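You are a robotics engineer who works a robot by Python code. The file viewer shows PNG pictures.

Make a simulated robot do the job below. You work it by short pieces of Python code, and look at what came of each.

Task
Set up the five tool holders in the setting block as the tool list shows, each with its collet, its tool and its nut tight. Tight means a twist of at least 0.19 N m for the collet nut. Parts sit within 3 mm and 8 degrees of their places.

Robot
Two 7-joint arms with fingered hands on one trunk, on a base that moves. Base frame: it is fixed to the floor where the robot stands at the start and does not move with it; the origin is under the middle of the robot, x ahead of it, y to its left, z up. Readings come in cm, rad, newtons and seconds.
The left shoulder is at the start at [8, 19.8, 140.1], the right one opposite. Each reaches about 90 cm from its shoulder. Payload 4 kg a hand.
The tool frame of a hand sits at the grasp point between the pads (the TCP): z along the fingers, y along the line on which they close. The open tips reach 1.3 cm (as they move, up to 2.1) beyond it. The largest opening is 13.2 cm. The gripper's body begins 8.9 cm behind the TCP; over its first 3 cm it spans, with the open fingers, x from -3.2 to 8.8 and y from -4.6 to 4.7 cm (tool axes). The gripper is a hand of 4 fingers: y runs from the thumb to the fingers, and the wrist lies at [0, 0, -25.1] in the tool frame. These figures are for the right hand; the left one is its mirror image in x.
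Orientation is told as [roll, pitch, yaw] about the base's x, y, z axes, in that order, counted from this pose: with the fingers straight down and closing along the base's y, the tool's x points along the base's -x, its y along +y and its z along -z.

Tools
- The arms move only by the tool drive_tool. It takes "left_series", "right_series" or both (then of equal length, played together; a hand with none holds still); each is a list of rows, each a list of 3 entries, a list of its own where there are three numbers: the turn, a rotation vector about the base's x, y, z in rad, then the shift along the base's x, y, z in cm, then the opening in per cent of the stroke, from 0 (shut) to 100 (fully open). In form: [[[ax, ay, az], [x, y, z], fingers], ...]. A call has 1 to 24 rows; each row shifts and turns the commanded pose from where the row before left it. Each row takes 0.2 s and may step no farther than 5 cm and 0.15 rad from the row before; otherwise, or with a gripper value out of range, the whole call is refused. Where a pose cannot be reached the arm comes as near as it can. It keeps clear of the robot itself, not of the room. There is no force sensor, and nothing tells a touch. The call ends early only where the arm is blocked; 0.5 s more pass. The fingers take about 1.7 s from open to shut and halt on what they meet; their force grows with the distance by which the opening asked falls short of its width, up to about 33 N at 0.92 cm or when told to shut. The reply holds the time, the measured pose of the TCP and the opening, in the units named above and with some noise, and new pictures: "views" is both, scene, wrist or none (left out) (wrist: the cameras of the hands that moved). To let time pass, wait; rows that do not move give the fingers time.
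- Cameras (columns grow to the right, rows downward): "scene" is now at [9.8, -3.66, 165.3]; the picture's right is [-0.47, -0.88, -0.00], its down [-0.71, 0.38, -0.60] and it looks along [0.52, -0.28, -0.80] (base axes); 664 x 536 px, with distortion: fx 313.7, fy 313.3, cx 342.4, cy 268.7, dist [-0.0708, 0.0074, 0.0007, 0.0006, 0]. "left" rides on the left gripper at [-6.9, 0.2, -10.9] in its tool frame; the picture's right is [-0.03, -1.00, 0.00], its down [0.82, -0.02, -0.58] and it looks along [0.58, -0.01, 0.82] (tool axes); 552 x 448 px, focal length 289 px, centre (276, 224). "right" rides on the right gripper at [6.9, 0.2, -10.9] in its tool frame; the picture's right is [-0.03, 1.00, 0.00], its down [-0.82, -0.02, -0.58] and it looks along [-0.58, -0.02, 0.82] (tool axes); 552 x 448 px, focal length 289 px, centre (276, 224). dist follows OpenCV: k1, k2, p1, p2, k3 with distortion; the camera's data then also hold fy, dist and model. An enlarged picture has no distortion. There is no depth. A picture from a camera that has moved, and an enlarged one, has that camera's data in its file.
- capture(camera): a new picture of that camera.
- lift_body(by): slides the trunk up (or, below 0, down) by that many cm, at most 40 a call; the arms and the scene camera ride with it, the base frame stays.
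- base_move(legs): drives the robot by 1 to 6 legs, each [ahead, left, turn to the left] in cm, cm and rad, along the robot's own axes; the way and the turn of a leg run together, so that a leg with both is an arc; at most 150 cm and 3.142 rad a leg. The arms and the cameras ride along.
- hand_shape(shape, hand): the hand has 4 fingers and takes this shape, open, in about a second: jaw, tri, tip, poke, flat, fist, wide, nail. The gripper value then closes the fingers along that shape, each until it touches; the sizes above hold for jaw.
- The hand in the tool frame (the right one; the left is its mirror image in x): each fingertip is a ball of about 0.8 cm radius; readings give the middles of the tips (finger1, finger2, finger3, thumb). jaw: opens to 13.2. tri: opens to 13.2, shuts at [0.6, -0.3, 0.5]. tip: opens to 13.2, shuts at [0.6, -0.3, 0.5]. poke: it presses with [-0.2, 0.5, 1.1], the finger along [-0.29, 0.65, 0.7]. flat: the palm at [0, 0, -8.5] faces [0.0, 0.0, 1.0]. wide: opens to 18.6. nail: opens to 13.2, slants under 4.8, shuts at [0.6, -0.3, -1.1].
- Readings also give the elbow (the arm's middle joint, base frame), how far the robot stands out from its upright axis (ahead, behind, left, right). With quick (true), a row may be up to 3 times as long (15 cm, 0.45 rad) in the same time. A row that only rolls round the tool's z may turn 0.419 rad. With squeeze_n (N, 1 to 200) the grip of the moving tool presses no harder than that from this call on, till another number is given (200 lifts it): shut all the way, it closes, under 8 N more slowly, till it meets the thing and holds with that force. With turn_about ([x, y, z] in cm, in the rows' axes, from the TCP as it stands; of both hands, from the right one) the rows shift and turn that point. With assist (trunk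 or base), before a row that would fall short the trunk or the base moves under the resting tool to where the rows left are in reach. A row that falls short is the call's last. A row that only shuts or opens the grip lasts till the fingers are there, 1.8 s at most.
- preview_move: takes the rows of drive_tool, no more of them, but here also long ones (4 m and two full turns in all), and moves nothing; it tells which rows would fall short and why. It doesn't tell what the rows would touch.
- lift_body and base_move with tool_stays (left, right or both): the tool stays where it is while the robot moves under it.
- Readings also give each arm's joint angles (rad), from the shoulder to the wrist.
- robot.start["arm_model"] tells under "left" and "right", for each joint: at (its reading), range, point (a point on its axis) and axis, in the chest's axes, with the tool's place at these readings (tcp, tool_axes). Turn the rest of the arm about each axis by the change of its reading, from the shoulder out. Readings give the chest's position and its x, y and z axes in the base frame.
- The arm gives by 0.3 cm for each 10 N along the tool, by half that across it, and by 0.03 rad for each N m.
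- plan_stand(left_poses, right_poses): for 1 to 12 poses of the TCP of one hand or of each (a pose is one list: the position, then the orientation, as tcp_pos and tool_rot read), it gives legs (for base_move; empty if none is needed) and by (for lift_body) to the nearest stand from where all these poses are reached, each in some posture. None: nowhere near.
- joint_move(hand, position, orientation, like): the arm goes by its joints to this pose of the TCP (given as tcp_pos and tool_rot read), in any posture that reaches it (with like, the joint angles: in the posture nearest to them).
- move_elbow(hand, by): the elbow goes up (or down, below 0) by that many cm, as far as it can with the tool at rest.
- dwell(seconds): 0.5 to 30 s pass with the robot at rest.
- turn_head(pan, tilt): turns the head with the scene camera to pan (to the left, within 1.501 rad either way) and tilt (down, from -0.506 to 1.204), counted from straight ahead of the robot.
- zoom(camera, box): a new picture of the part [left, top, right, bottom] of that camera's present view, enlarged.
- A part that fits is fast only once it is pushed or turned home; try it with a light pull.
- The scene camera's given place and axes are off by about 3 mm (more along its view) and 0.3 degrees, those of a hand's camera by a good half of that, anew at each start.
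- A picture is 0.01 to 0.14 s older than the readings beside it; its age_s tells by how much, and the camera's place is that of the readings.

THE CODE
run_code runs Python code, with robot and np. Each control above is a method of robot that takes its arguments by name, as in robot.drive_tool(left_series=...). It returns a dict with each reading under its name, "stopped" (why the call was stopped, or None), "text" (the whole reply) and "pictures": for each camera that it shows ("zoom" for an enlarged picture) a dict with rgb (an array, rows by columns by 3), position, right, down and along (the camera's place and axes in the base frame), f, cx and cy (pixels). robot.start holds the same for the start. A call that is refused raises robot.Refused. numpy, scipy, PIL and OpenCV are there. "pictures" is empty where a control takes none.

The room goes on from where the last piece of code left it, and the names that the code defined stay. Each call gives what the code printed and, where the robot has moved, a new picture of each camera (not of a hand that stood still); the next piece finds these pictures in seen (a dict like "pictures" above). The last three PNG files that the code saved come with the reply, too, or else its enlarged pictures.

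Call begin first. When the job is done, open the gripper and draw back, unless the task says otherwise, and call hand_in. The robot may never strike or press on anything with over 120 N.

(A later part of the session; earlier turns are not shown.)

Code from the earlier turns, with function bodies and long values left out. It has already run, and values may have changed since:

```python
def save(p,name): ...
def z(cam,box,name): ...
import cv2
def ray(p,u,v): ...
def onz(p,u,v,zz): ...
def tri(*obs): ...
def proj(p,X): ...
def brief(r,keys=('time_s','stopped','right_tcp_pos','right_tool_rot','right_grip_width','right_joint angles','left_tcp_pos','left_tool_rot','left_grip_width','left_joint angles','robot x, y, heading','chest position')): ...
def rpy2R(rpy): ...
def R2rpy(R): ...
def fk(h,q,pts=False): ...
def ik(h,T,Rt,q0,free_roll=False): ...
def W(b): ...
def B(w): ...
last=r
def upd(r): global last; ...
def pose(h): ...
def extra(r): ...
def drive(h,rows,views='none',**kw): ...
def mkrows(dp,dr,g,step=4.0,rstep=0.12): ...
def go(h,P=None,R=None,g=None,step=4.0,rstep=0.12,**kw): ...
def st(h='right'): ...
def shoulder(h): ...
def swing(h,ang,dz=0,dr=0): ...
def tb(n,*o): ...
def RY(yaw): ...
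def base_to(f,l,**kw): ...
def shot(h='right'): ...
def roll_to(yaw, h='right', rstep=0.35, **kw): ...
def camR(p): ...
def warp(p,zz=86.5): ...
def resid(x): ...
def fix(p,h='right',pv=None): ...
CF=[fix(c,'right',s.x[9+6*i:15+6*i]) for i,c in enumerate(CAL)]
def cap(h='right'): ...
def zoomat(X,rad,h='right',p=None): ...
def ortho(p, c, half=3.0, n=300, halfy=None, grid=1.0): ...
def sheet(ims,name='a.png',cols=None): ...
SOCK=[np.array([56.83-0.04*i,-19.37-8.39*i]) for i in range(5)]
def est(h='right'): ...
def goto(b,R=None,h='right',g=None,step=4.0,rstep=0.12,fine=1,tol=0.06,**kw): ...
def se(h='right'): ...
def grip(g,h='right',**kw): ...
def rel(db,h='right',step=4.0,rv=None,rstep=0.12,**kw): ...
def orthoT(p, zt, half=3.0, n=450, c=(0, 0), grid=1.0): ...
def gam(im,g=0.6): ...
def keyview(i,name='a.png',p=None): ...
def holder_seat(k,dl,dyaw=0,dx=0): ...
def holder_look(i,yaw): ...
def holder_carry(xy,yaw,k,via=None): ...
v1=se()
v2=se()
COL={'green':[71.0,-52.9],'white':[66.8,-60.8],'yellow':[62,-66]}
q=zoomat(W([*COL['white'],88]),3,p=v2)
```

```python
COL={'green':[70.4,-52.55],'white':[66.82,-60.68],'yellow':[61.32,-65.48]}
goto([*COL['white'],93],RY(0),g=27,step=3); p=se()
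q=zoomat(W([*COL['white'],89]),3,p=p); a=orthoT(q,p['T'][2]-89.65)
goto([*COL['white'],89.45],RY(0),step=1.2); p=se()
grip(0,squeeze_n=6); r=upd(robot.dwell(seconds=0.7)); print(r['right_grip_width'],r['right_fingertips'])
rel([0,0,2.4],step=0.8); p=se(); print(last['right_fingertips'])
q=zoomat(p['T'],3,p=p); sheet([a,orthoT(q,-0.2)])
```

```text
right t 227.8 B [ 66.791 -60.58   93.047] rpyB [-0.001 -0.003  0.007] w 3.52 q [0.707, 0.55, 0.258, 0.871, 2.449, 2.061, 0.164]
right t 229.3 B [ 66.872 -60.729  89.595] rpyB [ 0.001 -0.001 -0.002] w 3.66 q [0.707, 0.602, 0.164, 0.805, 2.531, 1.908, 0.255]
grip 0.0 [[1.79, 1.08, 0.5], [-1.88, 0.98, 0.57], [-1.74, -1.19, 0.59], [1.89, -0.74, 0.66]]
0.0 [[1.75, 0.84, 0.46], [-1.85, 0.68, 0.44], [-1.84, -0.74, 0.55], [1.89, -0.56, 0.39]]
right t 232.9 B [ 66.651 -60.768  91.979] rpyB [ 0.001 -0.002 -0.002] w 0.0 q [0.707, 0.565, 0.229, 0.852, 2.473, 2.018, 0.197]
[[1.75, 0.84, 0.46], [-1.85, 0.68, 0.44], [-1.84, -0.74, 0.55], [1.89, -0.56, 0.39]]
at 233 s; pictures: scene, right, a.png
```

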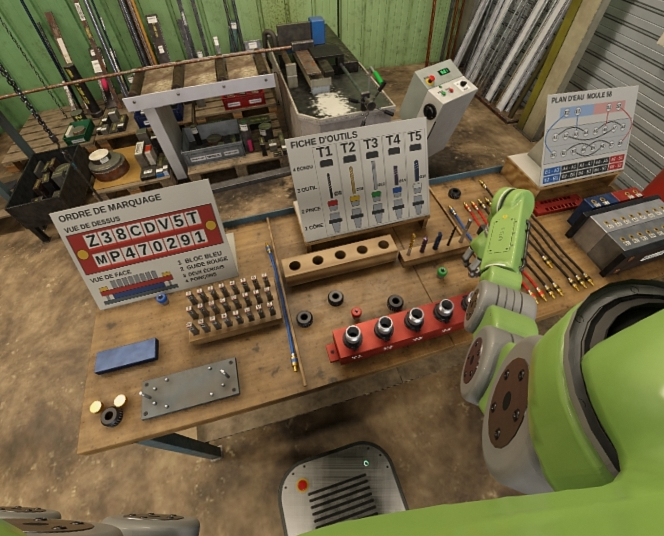

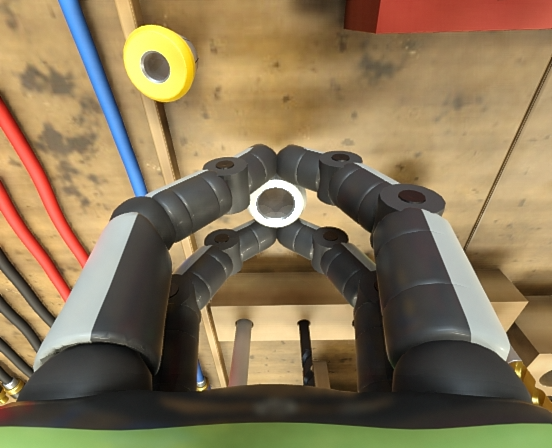

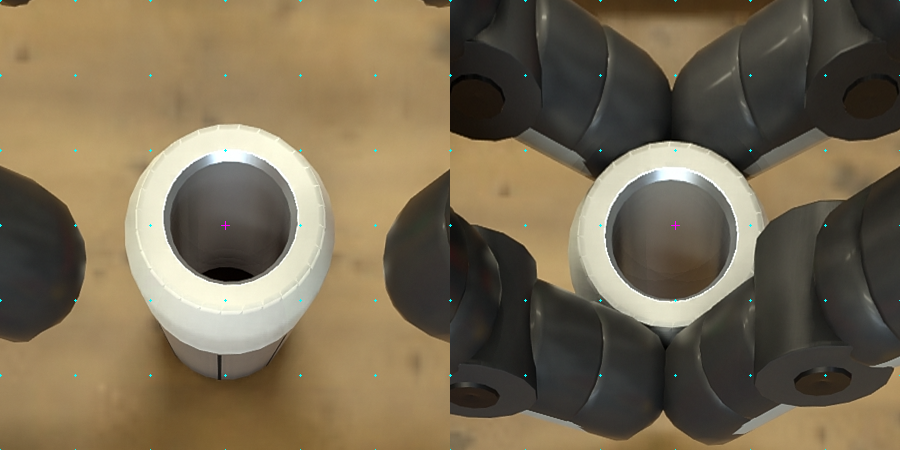

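```python
rel([0,0,9.5],step=2)
goto([SOCK[4][0],SOCK[4][1],101.5],RY(0),step=2.5); p=se()
q=zoomat(p['T'],3,p=p); a=orthoT(q,-0.2)
goto([*SOCK[4],98.6],RY(0),step=1); p=se()
q=zoomat(p['T'],3,p=p); b=orthoT(q,-0.2)
sheet([a,b,ortho(q,[*SOCK[4],96.35],3,450)])
```

```text
right t 236.8 B [ 56.757 -52.925 101.442] rpyB [ 0.009  0.008 -0.003] w 0.0 q [0.723, -0.124, 0.949, 1.176, 1.99, 2.707, -0.3]
right t 238.3 B [ 56.705 -52.931  98.539] rpyB [-0.006  0.     0.004] w 0.0 q [0.719, -0.094, 0.791, 1.269, 2.103, 2.567, -0.188]
at 238 s; pictures: scene, right, a.png
```

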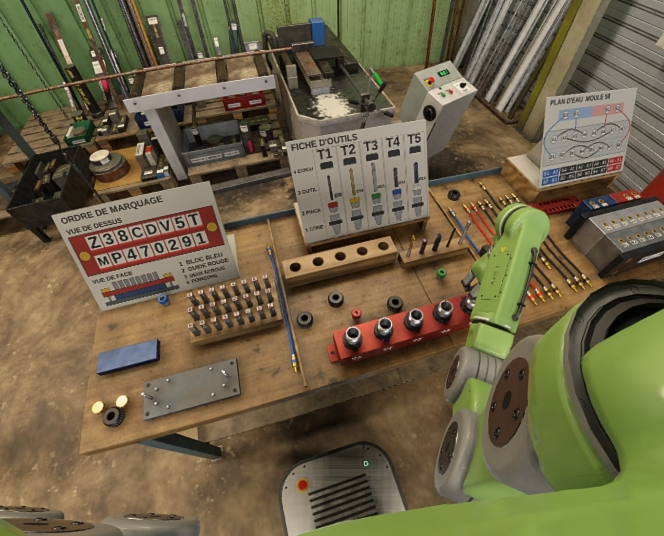

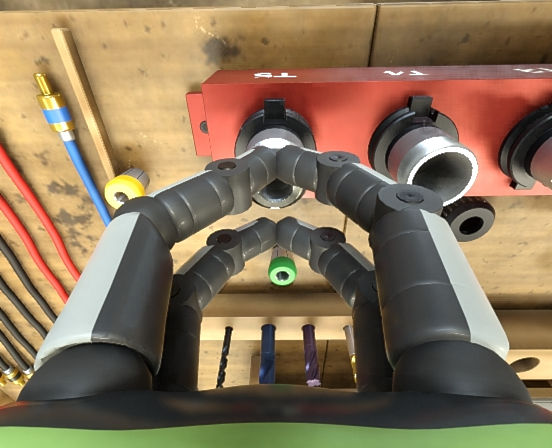

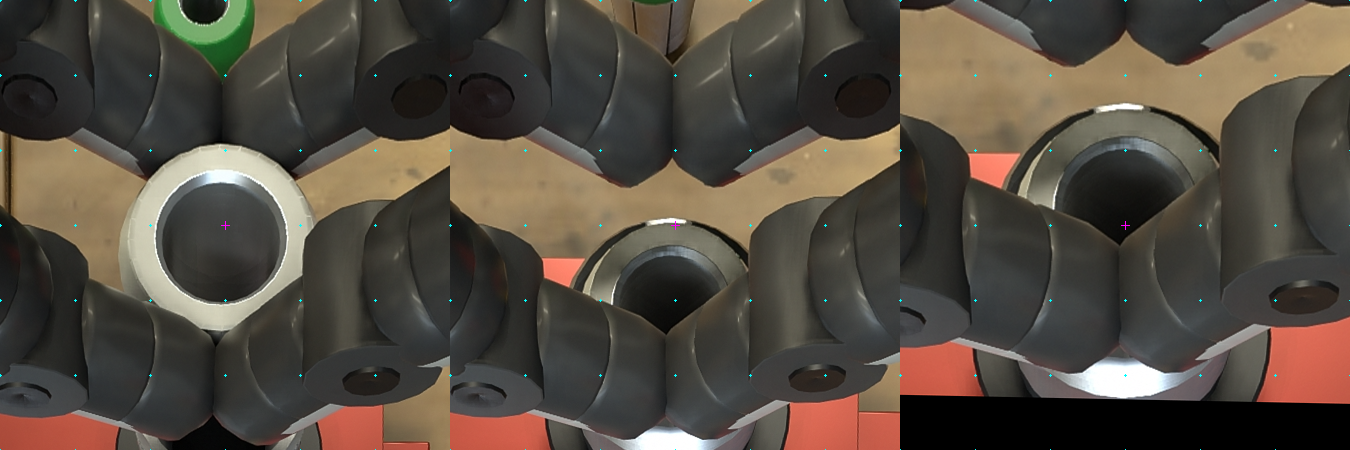

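```python
grip(40); rel([0,0,2.5]); p=se(); v1=zoomat(W([*SOCK[4],96]),3.5,p=p); save(v1,'b.png')
goto([SOCK[4][0]+5,SOCK[4][1],101],RY(0),fine=0); p=se(); v2=zoomat(W([*SOCK[4],96]),3.5,p=p)
sheet([ortho(v,[*SOCK[4],zz],2.5,400,grid=.5) for zz in (96.7,) for v in (v1,v2)])
```

```text
grip 5.24 [[1.73, 3.46, 0.57], [-1.84, 3.47, 0.57], [-1.81, -3.35, 0.48], [1.8, -3.42, 0.52]]
right t 240.1 B [ 56.785 -52.846 100.999] rpyB [-0.006 -0.001  0.004] w 5.27 q [0.719, -0.12, 0.904, 1.225, 2.016, 2.672, -0.276]
right t 241.1 B [ 61.605 -53.036 101.307] rpyB [ 0.006 -0.003 -0.002] w 5.27 q [0.653, 0.066, 0.782, 1.138, 2.059, 2.63, -0.164]
at 241 s; pictures: scene, right, b.png, a.png
```

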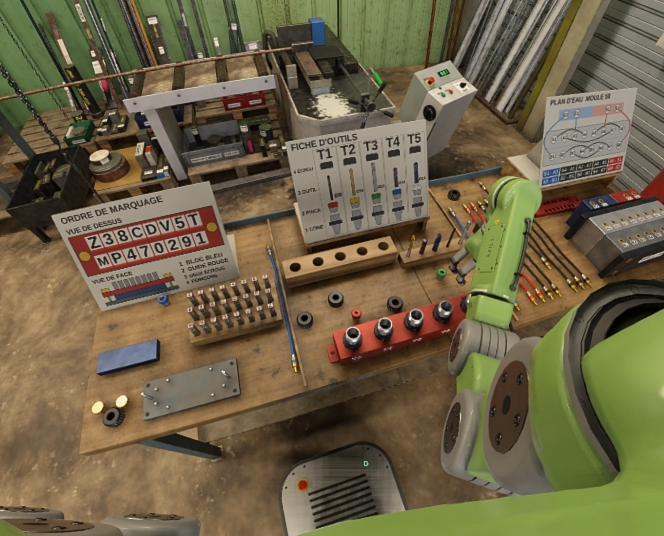

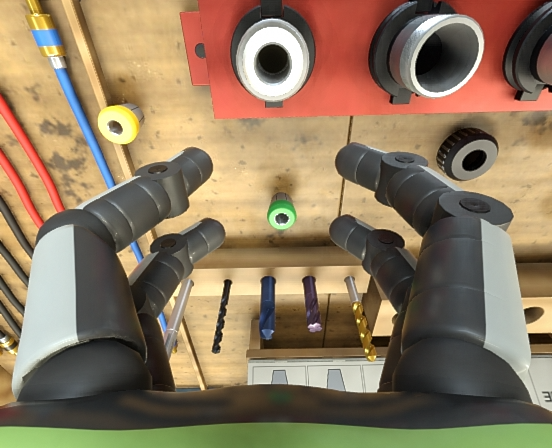

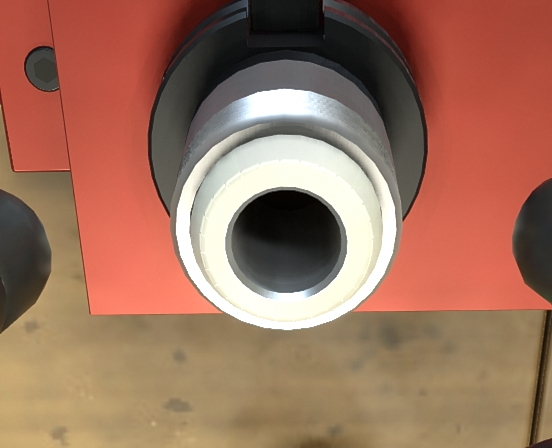

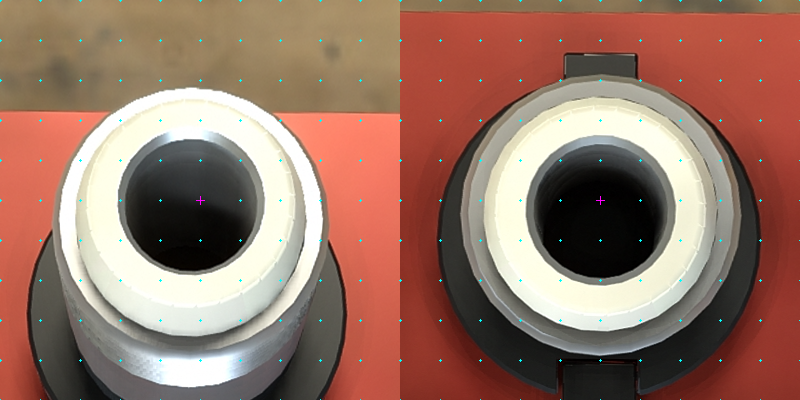

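```python
def side(p,c,hw=2.5,z0=85.5,z1=91,k=80,grid=1.0):
    # vertical plane through bench point c facing the camera
    C=W([c[0],c[1],0]); d=C-p['position']; d[2]=0; d/=np.linalg.norm(d); rt=np.array([d[1],-d[0],0])
    a=(np.arange(int(2*hw*k))+.5)/k-hw; zz=z1-(np.arange(int((z1-z0)*k))+.5)/k
    A,Z=np.meshgrid(a,zz); P=C+A[...,None]*rt+Z[...,None]*np.array([0,0,1.])
    uv=proj(p,P).astype(np.float32); im=cv2.remap(p['rgb'],uv[...,0],uv[...,1],cv2.INTER_CUBIC).copy()
    for zi in range(int(np.ceil(z0)),int(z1)+1):
        y=int((z1-zi)*k); cv2.putText(im,str(zi),(0,y+4),0,0.35,(0,255,255))
        for j in range(-int(hw),int(hw)+1): cv2.drawMarker(im,(int((j+hw)*k),y),(0,255,255) if j else (255,0,255),cv2.MARKER_CROSS,3,1)
    return im
goto([56.5,-53,101],RY(0),g=100,fine=0); p=se()
q=zoomat(W([*COL['green'],88]),3,p=p); a=side(q,COL['green'])
sheet([a],'a.png')
goto([64,-54,104],RY(0),fine=0); p=se(); tv1=zoomat(W([79,-54.5,95]),11,p=p); save(tv1,'b.png')
```

```text
right t 242.1 B [ 56.596 -52.915 100.703] rpyB [0.001 0.003 0.003] w 12.22 q [0.723, -0.122, 0.894, 1.23, 2.018, 2.67, -0.276]
right t 243.3 B [ 63.841 -53.995 103.996] rpyB [-0.     0.005  0.002] w 13.22 q [0.637, 0.164, 0.813, 1.028, 2.004, 2.686, -0.204]
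at 243 s; pictures: scene, right, a.png, b.png
```

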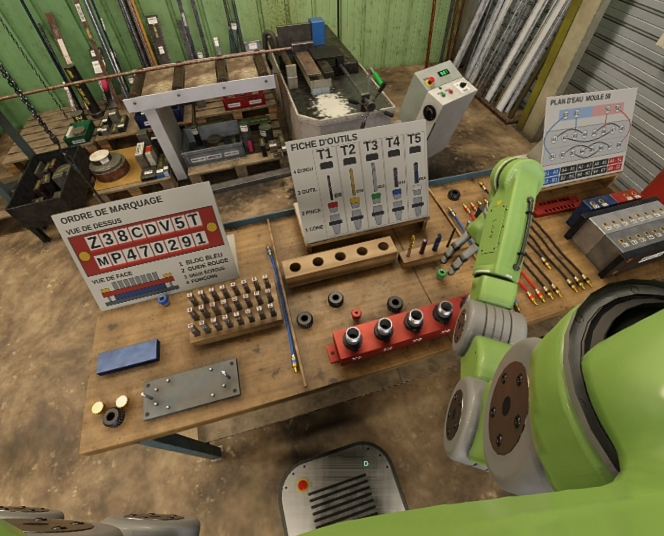

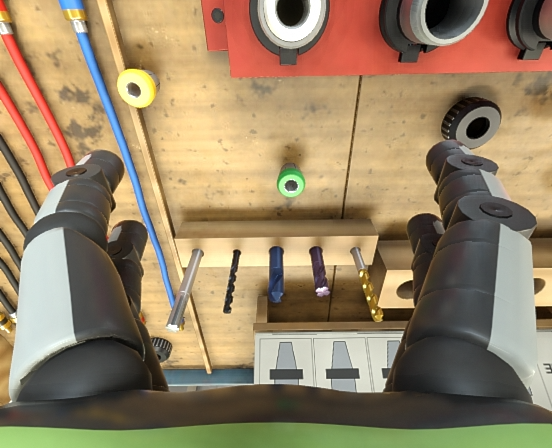

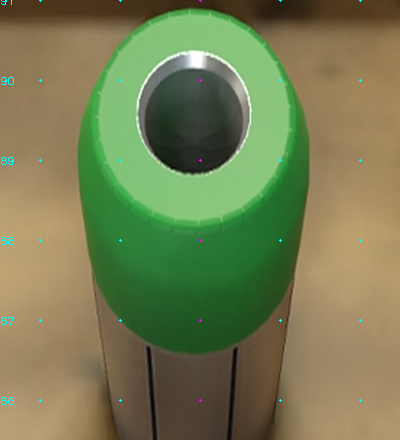

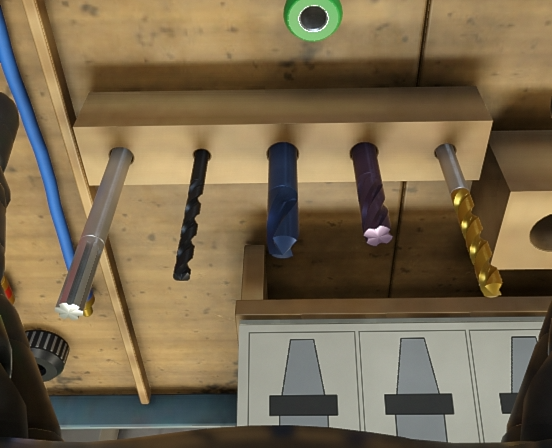

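```python
def collet_pick(xy,yaw=0,g=27):
    goto([*xy,92.5],RY(yaw),g=g,step=3); p=se()
    q=zoomat(W([*xy,89]),3,p=p); a=orthoT(q,p['T'][2]-89.6,n=360)
    goto([*xy,88.85],RY(yaw),step=1.2); p=se()
    grip(0,squeeze_n=5); r=upd(robot.dwell(seconds=0.7))
    rel([0,0,2.4],step=0.8); p=se(); print(last['right_fingertips'])
    q=zoomat(p['T'],3,p=p); return [a,orthoT(q,-0.7,n=360)]
ims=collet_pick(COL['green'])
rel([0,0,10.5],step=2); p=se(); q=zoomat(p['T'],3,p=p); ims.append(orthoT(q,-0.7,n=360)); sheet(ims)
```

```text
right t 245.7 B [ 70.389 -52.615  92.418] rpyB [0.001 0.004 0.003] w 3.55 q [0.543, 0.475, 0.279, 0.949, 2.417, 2.11, 0.304]
right t 246.6 B [ 70.346 -52.562  88.862] rpyB [-0.002  0.001  0.003] w 3.62 q [0.541, 0.51, 0.19, 0.899, 2.506, 1.95, 0.393]
grip 0.08 [[1.8, 0.76, 0.56], [-1.77, 0.91, 0.5], [-1.75, -1.17, 0.46], [1.93, -0.71, 0.53]]
right t 250.0 B [ 70.356 -52.52   91.304] rpyB [-0.002 -0.002  0.003] w 0.07 q [0.543, 0.476, 0.255, 0.946, 2.449, 2.058, 0.333]
[[1.8, 0.76, 0.56], [-1.77, 0.6, 0.35], [-1.81, -0.84, 0.32], [1.9, -0.73, 0.53]]
right t 251.7 B [ 70.385 -52.537 101.894] rpyB [-0.002 -0.001  0.003] w 0.07 q [0.543, 0.414, 0.536, 0.979, 2.162, 2.494, 0.049]
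at 252 s; pictures: scene, right, a.png
```

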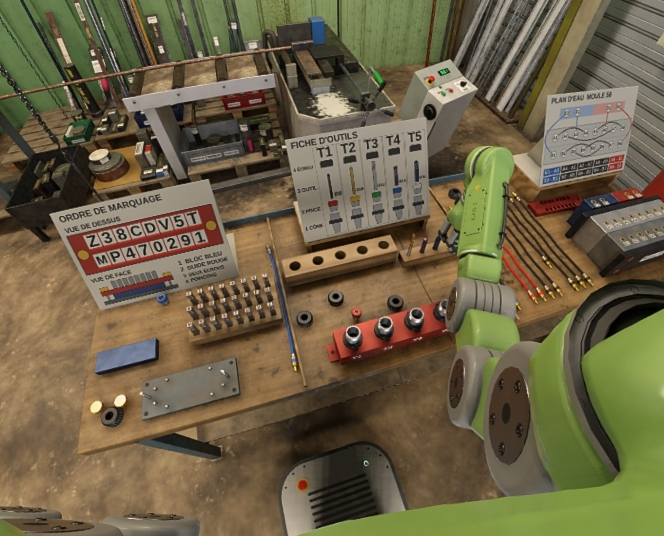

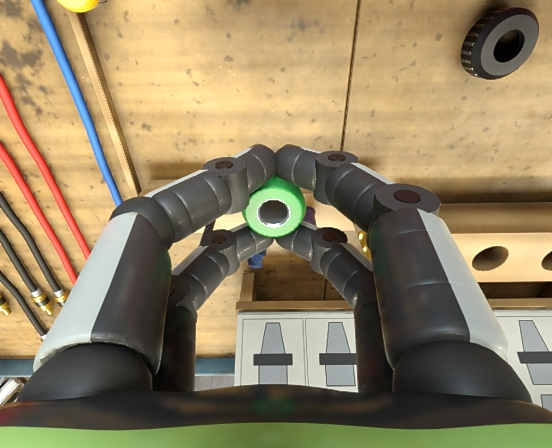

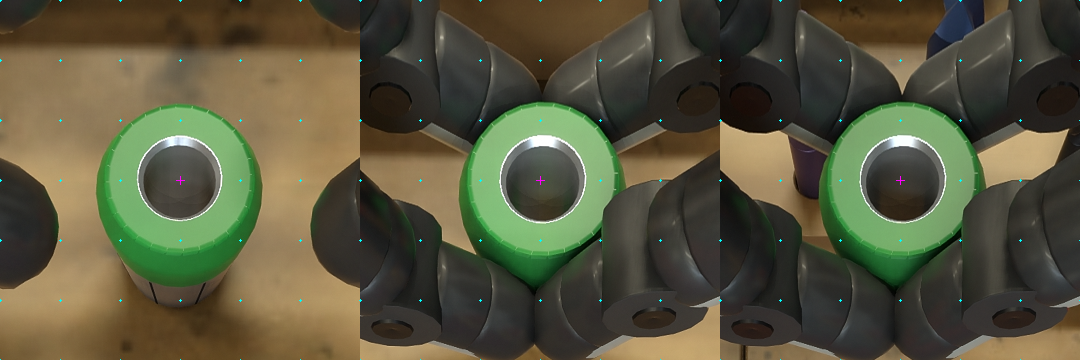

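```python
def collet_place(k):
    goto([*SOCK[k],101.5],RY(0),step=2.5); p=se()
    q=zoomat(p['T'],3,p=p); a=orthoT(q,-0.7,n=360)
    goto([*SOCK[k],99.3],RY(0),step=0.8,fine=0); goto([*SOCK[k],97.7],RY(0),step=0.6,fine=0); p=se()
    q=zoomat(p['T'],3,p=p); b=orthoT(q,-0.7,n=360)
    grip(25); rel([0,0,3.5],step=1.5); p=se()
    q=zoomat(W([*SOCK[k],96]),3.5,p=p); return [a,b,ortho(q,[*SOCK[k],96.85],3,360)]
goto([64,-38,101.8],RY(0),fine=0,step=3)
sheet(collet_place(2))
```

```text
right t 255.7 B [ 56.883 -36.073 101.4  ] rpyB [-0.005  0.002  0.003] w 0.07 q [0.323, -0.475, 1.045, 1.477, 1.892, 2.808, 0.0]
right t 257.8 B [ 56.846 -36.008  98.038] rpyB [ 0.003  0.003 -0.006] w 0.07 q [0.326, -0.389, 0.82, 1.571, 2.014, 2.679, 0.124]
grip 3.44 [[1.75, 2.5, 0.51], [-1.77, 2.45, 0.49], [-1.85, -2.49, 0.53], [1.92, -2.45, 0.46]]
right t 259.7 B [ 56.661 -36.055 101.366] rpyB [ 0.002  0.001 -0.006] w 3.5 q [0.328, -0.475, 1.04, 1.484, 1.888, 2.819, -0.003]
at 260 s; pictures: scene, right, a.png
```

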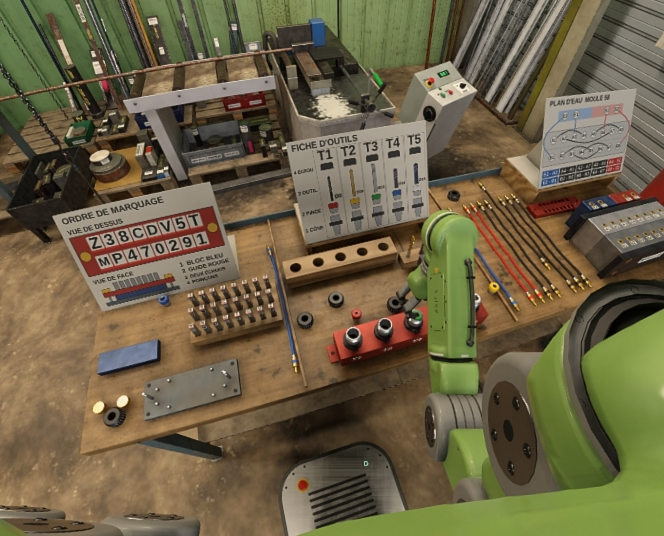

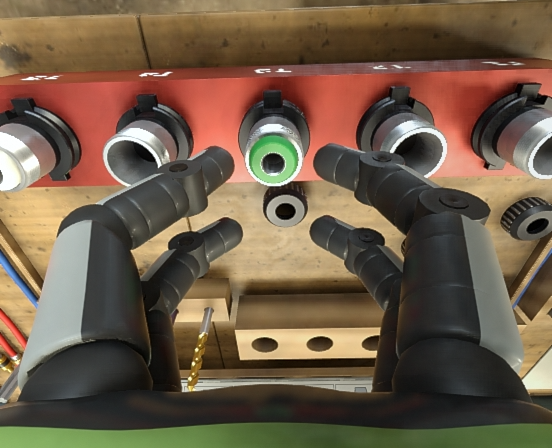

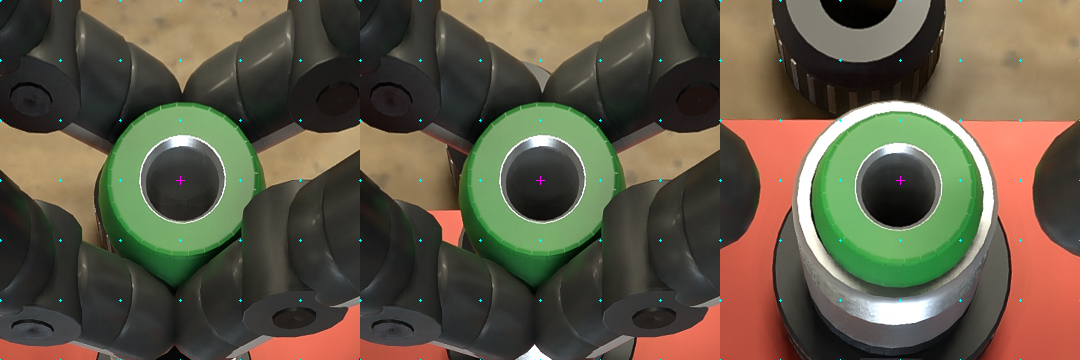

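```python
goto([*COL['yellow'],101.5],RY(0),fine=0)
ims=collet_pick(COL['yellow'])
rel([0,0,10.5],step=2); p=se(); q=zoomat(p['T'],3,p=p); ims.append(orthoT(q,-0.7,n=360)); sheet(ims)
```

```text
right t 264.6 B [ 61.313 -65.613  92.608] rpyB [-0.002 -0.002  0.003] w 3.63 q [0.841, 0.52, 0.286, 0.853, 2.464, 2.033, 0.047]
right t 266.4 B [ 61.209 -65.359  88.823] rpyB [-0.    -0.003 -0.006] w 3.63 q [0.84, 0.552, 0.201, 0.82, 2.529, 1.909, 0.124]
grip 0.07 [[1.75, 0.52, 0.51], [-1.81, 0.79, 0.4], [-1.83, -0.71, 0.47], [1.87, -0.8, 0.49]]
right t 270.1 B [ 61.386 -65.435  91.069] rpyB [-0.002 -0.002 -0.007] w 0.03 q [0.84, 0.529, 0.258, 0.853, 2.48, 2.005, 0.075]
[[1.78, 0.5, 0.54], [-1.81, 0.64, 0.34], [-1.83, -0.71, 0.47], [1.87, -0.8, 0.49]]
right t 271.8 B [ 61.305 -65.464 101.826] rpyB [-0.002 -0.004 -0.004] w 0.03 q [0.841, 0.452, 0.548, 0.902, 2.206, 2.438, -0.201]
at 272 s; pictures: scene, right, a.png
```

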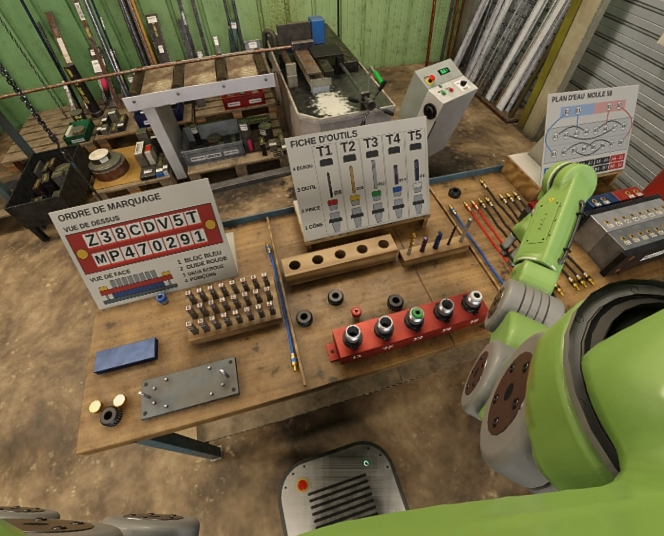

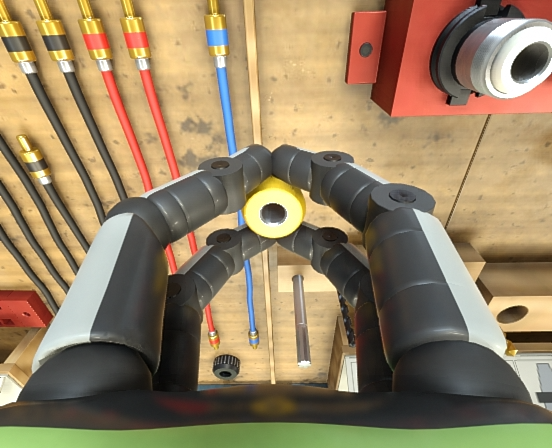

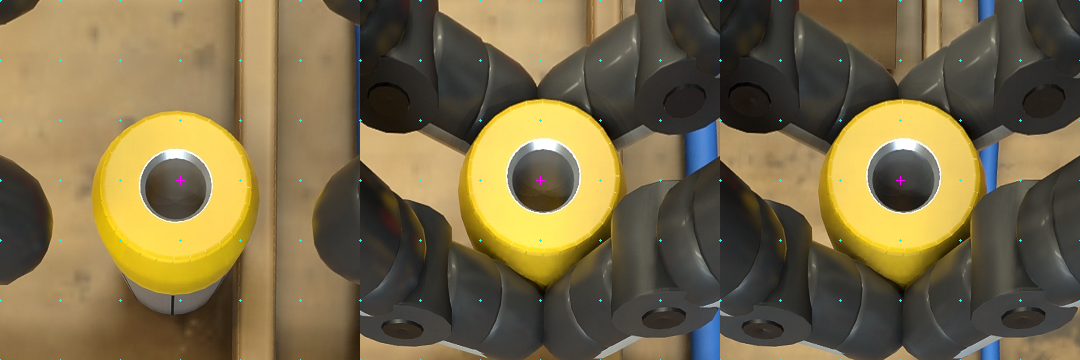

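```python
goto([65,-55,101.8],RY(0),fine=0,step=3); goto([64,-28,101.8],RY(0),fine=0,step=3)
sheet(collet_place(1))
NUT={'A':[68.3,-9.3],'B':[72.2,-19.5],'C':[65.6,-35.5]}
sheet([ortho(CF[i],[65,-23.4,89.6],3,240) for i in (0,2,4,12)]+[ortho(CF[i],[*NUT[n],88.4],3,240) for n,ii in (('A',(0,2,3,12)),('B',(0,2,4,12)),('C',(0,2,4,6))) for i in ii],'b.png',4)
```

```text
right t 278.1 B [ 56.795 -27.802 101.544] rpyB [ 0.     0.    -0.007] w 0.03 q [0.072, -0.555, 1.098, 1.524, 1.827, 2.88, 0.195]
right t 280.1 B [ 56.908 -27.801  97.783] rpyB [ 0.003 -0.007  0.003] w 0.02 q [0.079, -0.428, 0.799, 1.66, 1.972, 2.73, 0.319]
grip 3.42 [[1.81, 2.57, 0.58], [-1.8, 2.52, 0.44], [-1.85, -2.51, 0.52], [1.82, -2.49, 0.51]]
right t 282.2 B [ 56.9   -27.714 101.236] rpyB [ 0.002 -0.007  0.002] w 3.42 q [0.079, -0.531, 1.045, 1.555, 1.845, 2.868, 0.192]
at 282 s; pictures: scene, right, a.png, b.png
```

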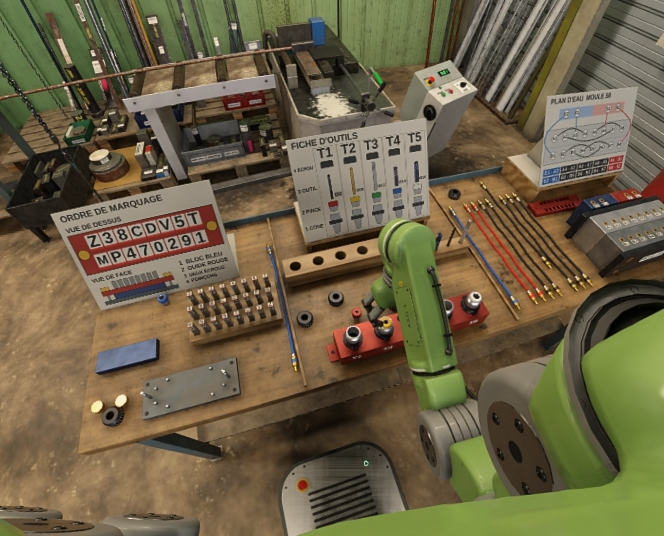

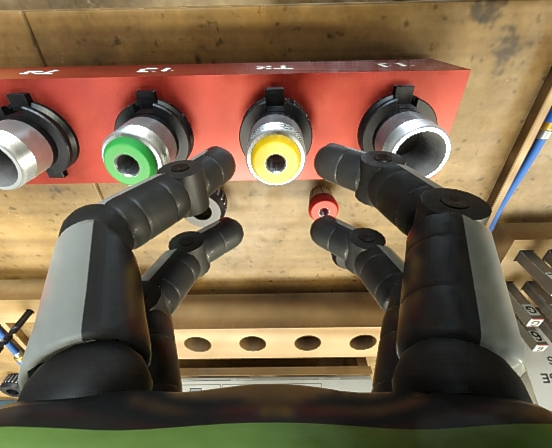

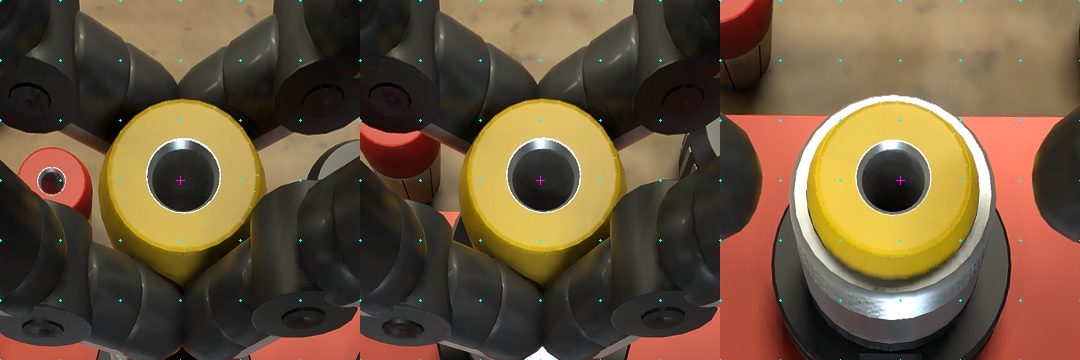

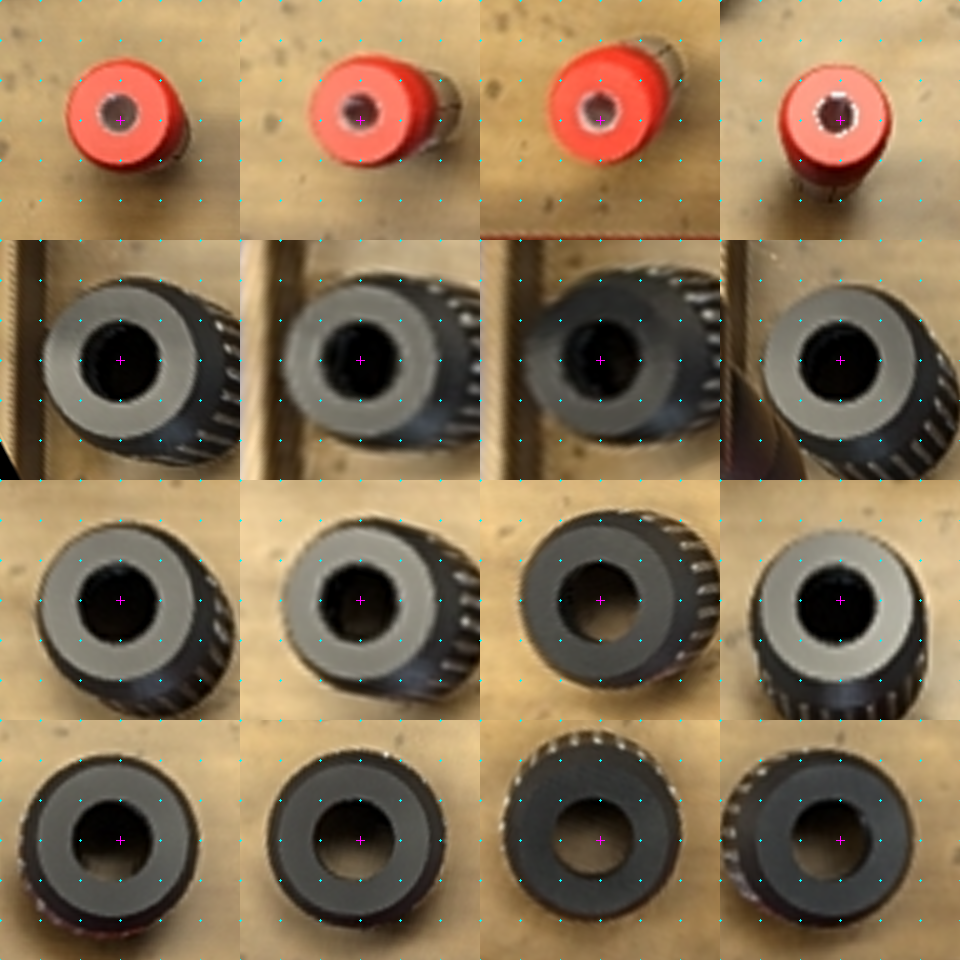

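```python
NUT={'A':[68.27,-9.28],'B':[72.08,-19.42],'C':[65.6,-35.28]}
COL['red']=[65.18,-23.36]
goto([*COL['red'],101.5],RY(0),fine=0)
ims=collet_pick(COL['red'])
rel([0,0,10.5],step=2); p=se()
u,v=proj(p,p['T']+p['Rt']@[-0.95,0,-0.7]); c=p['rgb'][int(v),int(u)].astype(int); print(c)
if c[0]>c[1]+50: ims+=collet_place(0)
sheet(ims,cols=5)
```

```text
right t 285.0 B [ 65.191 -23.538  92.557] rpyB [-0.002  0.001 -0.002] w 3.59 q [-0.051, -0.052, 0.497, 1.435, 2.229, 2.4, 0.714]
right t 286.9 B [ 65.113 -23.481  88.924] rpyB [-0.002 -0.005  0.004] w 3.59 q [-0.049, -0.019, 0.396, 1.429, 2.328, 2.258, 0.803]
grip 0.08 [[1.82, 0.74, 0.47], [-1.85, 1.01, 0.47], [-1.73, -0.86, 0.59], [1.81, -0.78, 0.45]]
right t 290.3 B [ 65.083 -23.527  91.284] rpyB [ 0.    -0.005  0.003] w 0.0 q [-0.049, -0.044, 0.466, 1.449, 2.25, 2.374, 0.726]
[[1.82, 0.7, 0.53], [-1.85, 0.91, 0.46], [-1.81, -0.66, 0.33], [1.87, -0.6, 0.52]]
right t 291.9 B [ 65.19  -23.367 101.867] rpyB [-0.001 -0.005  0.002] w 0.0 q [-0.051, -0.18, 0.927, 1.312, 1.874, 2.829, 0.353]
[255 180 154]
right t 293.8 B [ 56.884 -19.216 101.448] rpyB [-0.003  0.004  0.004] w 0.0 q [-0.195, -0.52, 1.072, 1.51, 1.826, 2.88, 0.45]
right t 295.7 B [ 56.933 -19.433  97.798] rpyB [-0.    -0.003 -0.004] w 0.0 q [-0.187, -0.401, 0.787, 1.648, 1.957, 2.742, 0.579]
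grip 3.28 [[1.8, 2.5, 0.5], [-1.81, 2.44, 0.53], [-1.83, -2.5, 0.45], [1.77, -2.47, 0.46]]
right t 297.8 B [ 56.987 -19.421 101.398] rpyB [ 0.001  0.005 -0.005] w 3.29 q [-0.185, -0.511, 1.066, 1.508, 1.831, 2.88, 0.45]
at 298 s; pictures: scene, right, a.png
```

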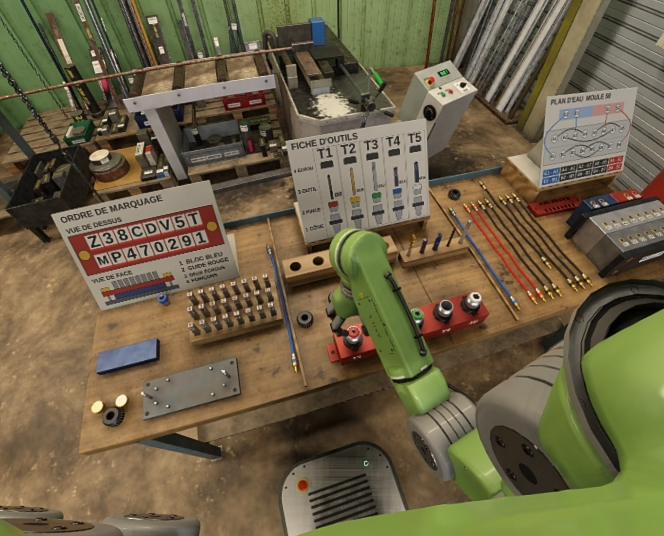

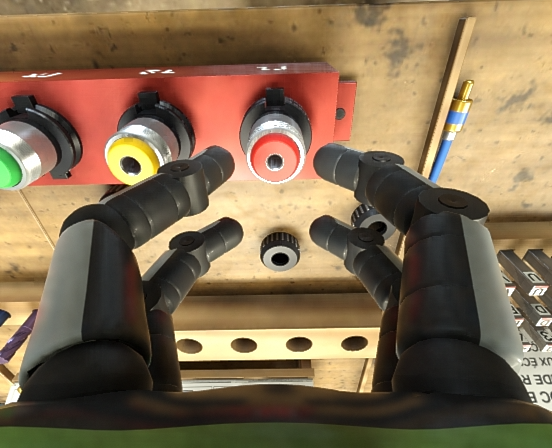

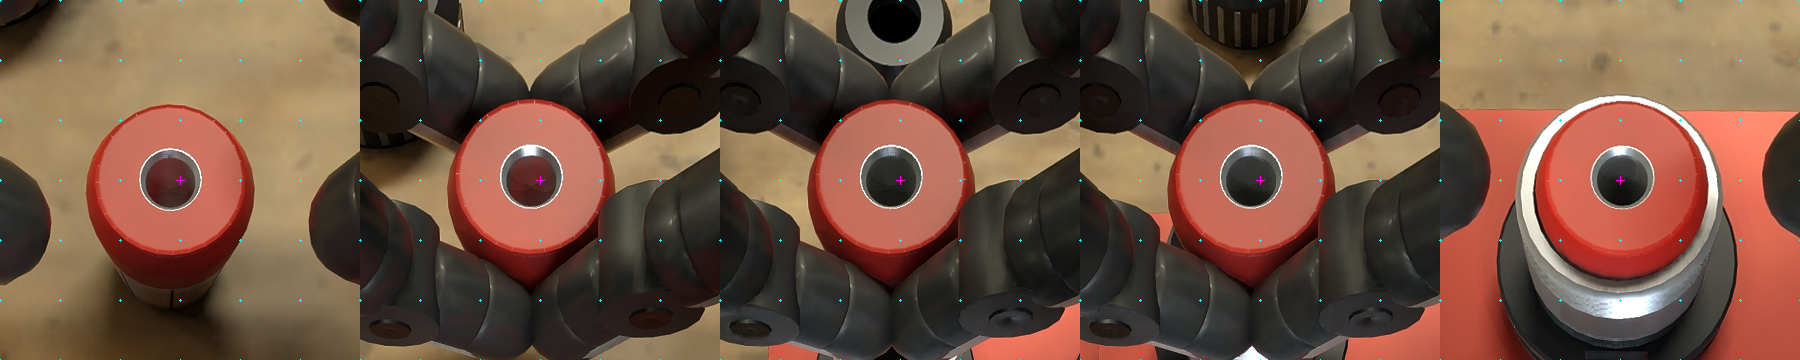

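```python
goto([66,-22,104],RY(0),fine=0,g=100)
r=upd(robot.turn_head(pan=0.9,tilt=0.85)); save(r['pictures']['scene'],'a.png'); print(last['stands out'])
base_to(17,20)
```

```text
[54.4, 27.5, 72.8, 27.5]
base [16.591 20.173  0.   ] 0.0050000000000000044 142.27
at 303 s; pictures: scene, right, left, a.png
```

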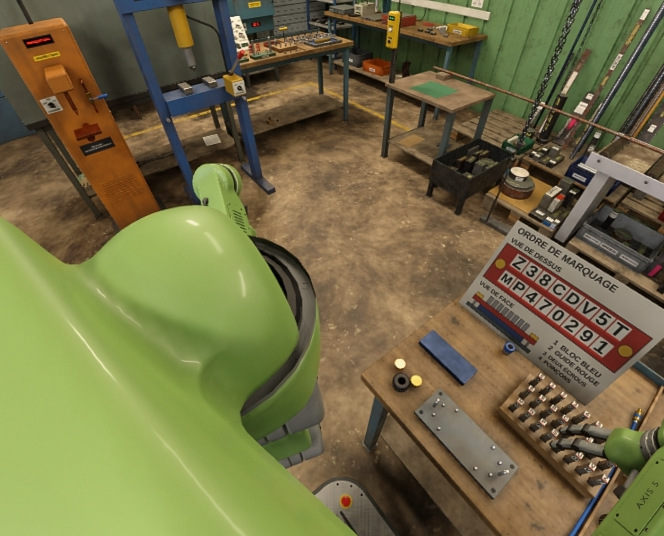

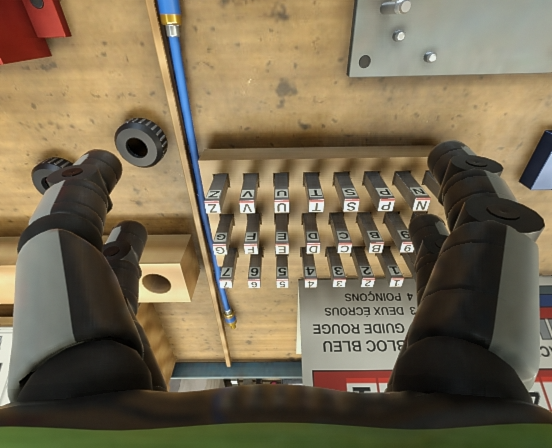

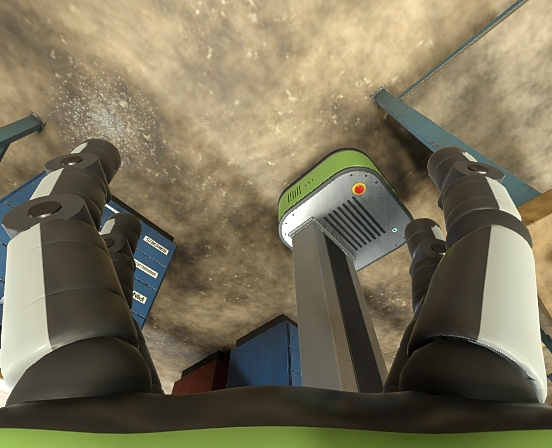

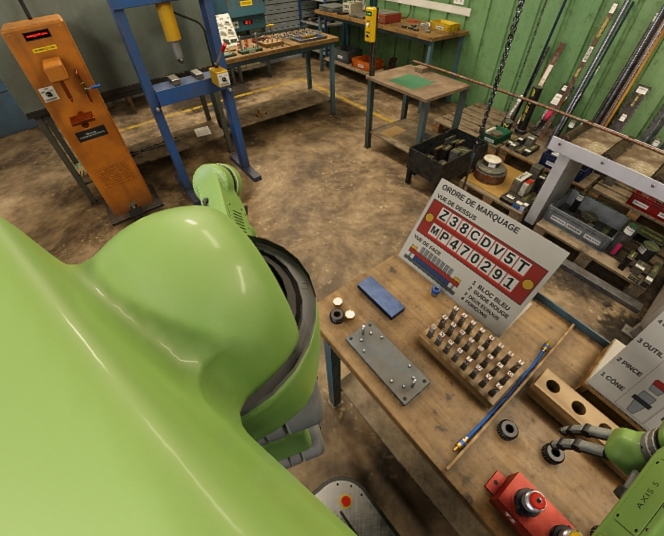

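```python
base_to(18,46)
r=upd(robot.turn_head(pan=-0.2,tilt=0.9))
goto([60,40,100],RY(0),fine=0); n1=se(); n1z=zoomat(W([57.5,43,87.5]),6,p=n1)
goto([55,43,98],RY(0),fine=0); n2=se(); n2z=zoomat(W([57.5,43,87.5]),6,p=n2)
goto([72,30,101],RY(0),fine=0); c1=se(); c1z=zoomat(W([86,29.6,89]),6,p=c1)
goto([81,30,99],RY(0),fine=0); c2=se(); c2z=zoomat(W([86,29.6,89]),6,p=c2)
sheet([ortho(v,[57.5,43,88.4],6,480) for v in (n1z,n2z)]+[ortho(v,[86,29.6,89.6],6,480) for v in (c1z,c2z)],cols=2)
```

```text
base [18.699 46.26   0.   ] -0.0050000000000000044 142.35
right t 309.2 B [ 60.145  40.036 100.037] rpyB [-0.005 -0.005 -0.002] w 13.05 q [-0.384, -0.271, 0.841, 1.492, 1.848, 2.852, 0.663]
right t 310.0 B [55.096 43.056 98.111] rpyB [0.005 0.002 0.006] w 13.05 q [-0.517, -0.321, 0.709, 1.669, 1.883, 2.829, 0.815]
right t 311.8 B [ 71.787  29.783 100.798] rpyB [-0.001  0.003 -0.001] w 13.05 q [-0.073, 0.115, 0.665, 1.232, 1.993, 2.702, 0.492]
right t 313.0 B [80.852 29.841 98.821] rpyB [-0.001  0.004 -0.003] w 13.05 q [-0.063, 0.581, 0.264, 0.983, 2.292, 2.314, 0.782]
at 313 s; pictures: scene, right, left, a.png
```

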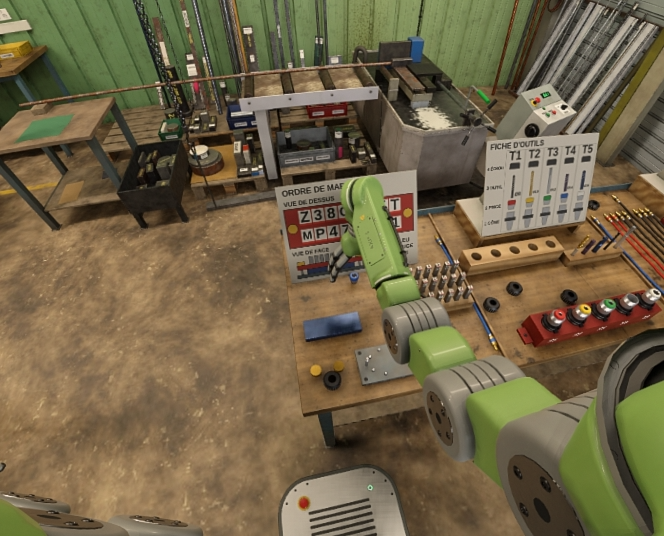

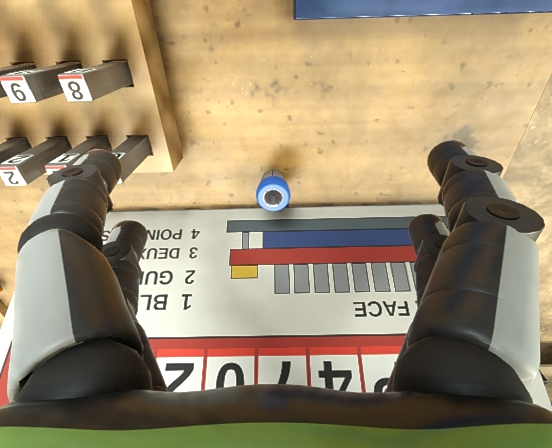

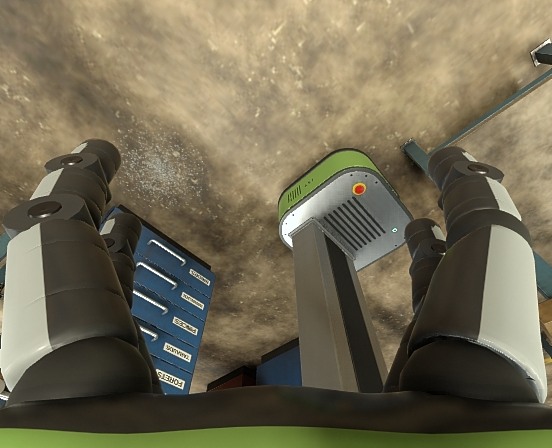

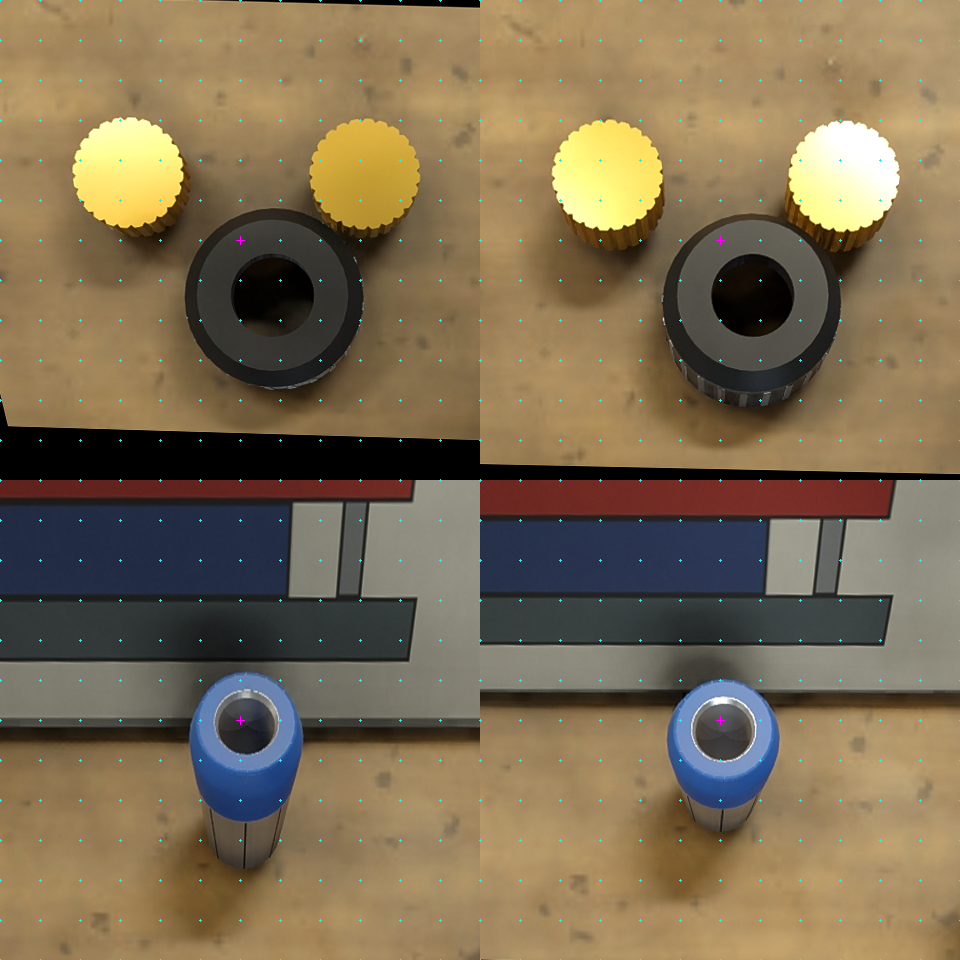

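```python
a=zoomat(W([81,23,92]),5,p=c2); sheet([ortho(c1,[81,23,93.5],6,480),ortho(c2,[81,23,93.5],6,480)])
def pixT(p,u,v,xt):
    o,d=ray(p,u,v); o=p['Rt'].T@(o-p['T']); d=p['Rt'].T@d; return o+d*(xt-o[0])/d[0]
for uv,xt in [((449,201),2.9),((376,158),2.7),((485,205),2.9),((520,350),1.8),((490,225),1.8),((165,167),2.7),((48,228),1.8),((18,365),1.8)]: print(uv,pixT(c2,*uv,xt))
```

```text
(449, 201) [ 2.9    4.633 -4.749]
(376, 158) [ 2.7    3.738 -1.376]
(485, 205) [ 2.9    5.42  -4.979]
(520, 350) [ 1.8    4.59  -8.211]
(490, 225) [ 1.8    6.363 -4.345]
(165, 167) [ 2.7   -3.778 -1.707]
(48, 228) [ 1.8   -6.903 -4.017]
(18, 365) [ 1.8   -4.628 -8.363]
at 313 s; pictures: a.png
```

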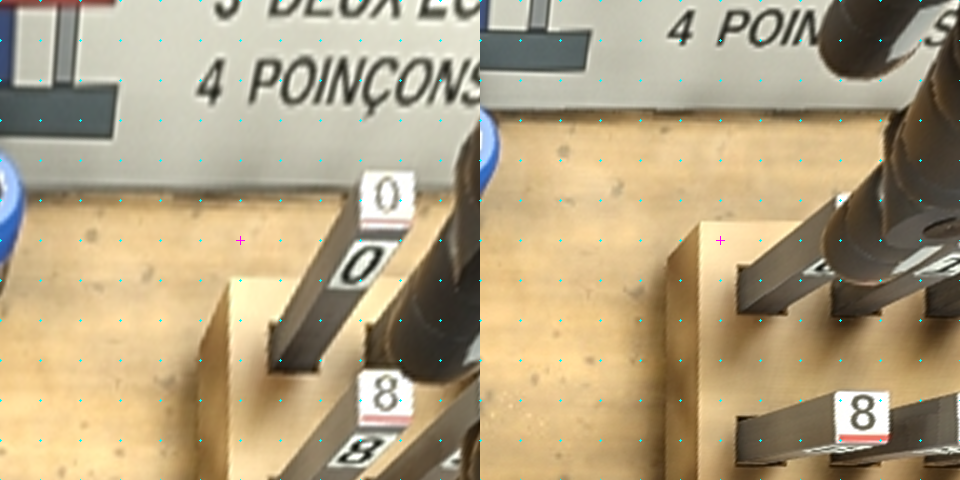

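```python
COL['blue']=[85.7,29.52]
goto([84.5,29.52,97],RY(0),g=27,fine=0); grip(27)
ims=collet_pick(COL['blue'])
rel([-2,0,10.5],step=2); p=se(); q=zoomat(p['T'],3,p=p); ims.append(orthoT(q,-0.7,n=360)); sheet(ims)
```

```text
grip 3.89 [[1.83, 2.61, 0.49], [-1.78, 2.64, 0.48], [-1.82, -2.64, 0.46], [1.9, -2.88, 0.46]]
right t 316.5 B [85.744 29.642 92.514] rpyB [-0.002 -0.003  0.001] w 3.54 q [-0.054, 0.969, -0.077, 0.583, 2.592, 1.77, 1.072]
!! None ['right hand out of reach, approached as far as the arm can: row 3 (row 3: the arm is stretched; short by 0.9 cm and 0.0 rad)']
right t 317.7 B [85.668 29.633 90.501] rpyB [-0.001 -0.002  0.002] w 3.54 q [-0.054, 1.093, -0.161, 0.387, 2.679, 1.567, 1.157]
grip 0.02 [[1.79, 0.72, 0.58], [-1.81, 0.63, 0.54], [-1.75, -0.56, 0.47], [1.95, -0.45, 0.52]]
right t 321.6 B [85.74  29.728 92.943] rpyB [0.001 0.003 0.002] w 0.02 q [-0.056, 0.972, -0.073, 0.583, 2.587, 1.789, 1.065]
[[1.79, 0.72, 0.58], [-1.81, 0.63, 0.54], [-1.75, -0.56, 0.47], [1.95, -0.45, 0.52]]
right t 323.3 B [ 83.571  29.638 103.44 ] rpyB [0.001 0.001 0.003] w 0.02 q [-0.056, 0.712, 0.29, 0.874, 2.236, 2.396, 0.716]
at 323 s; pictures: scene, right, a.png
```

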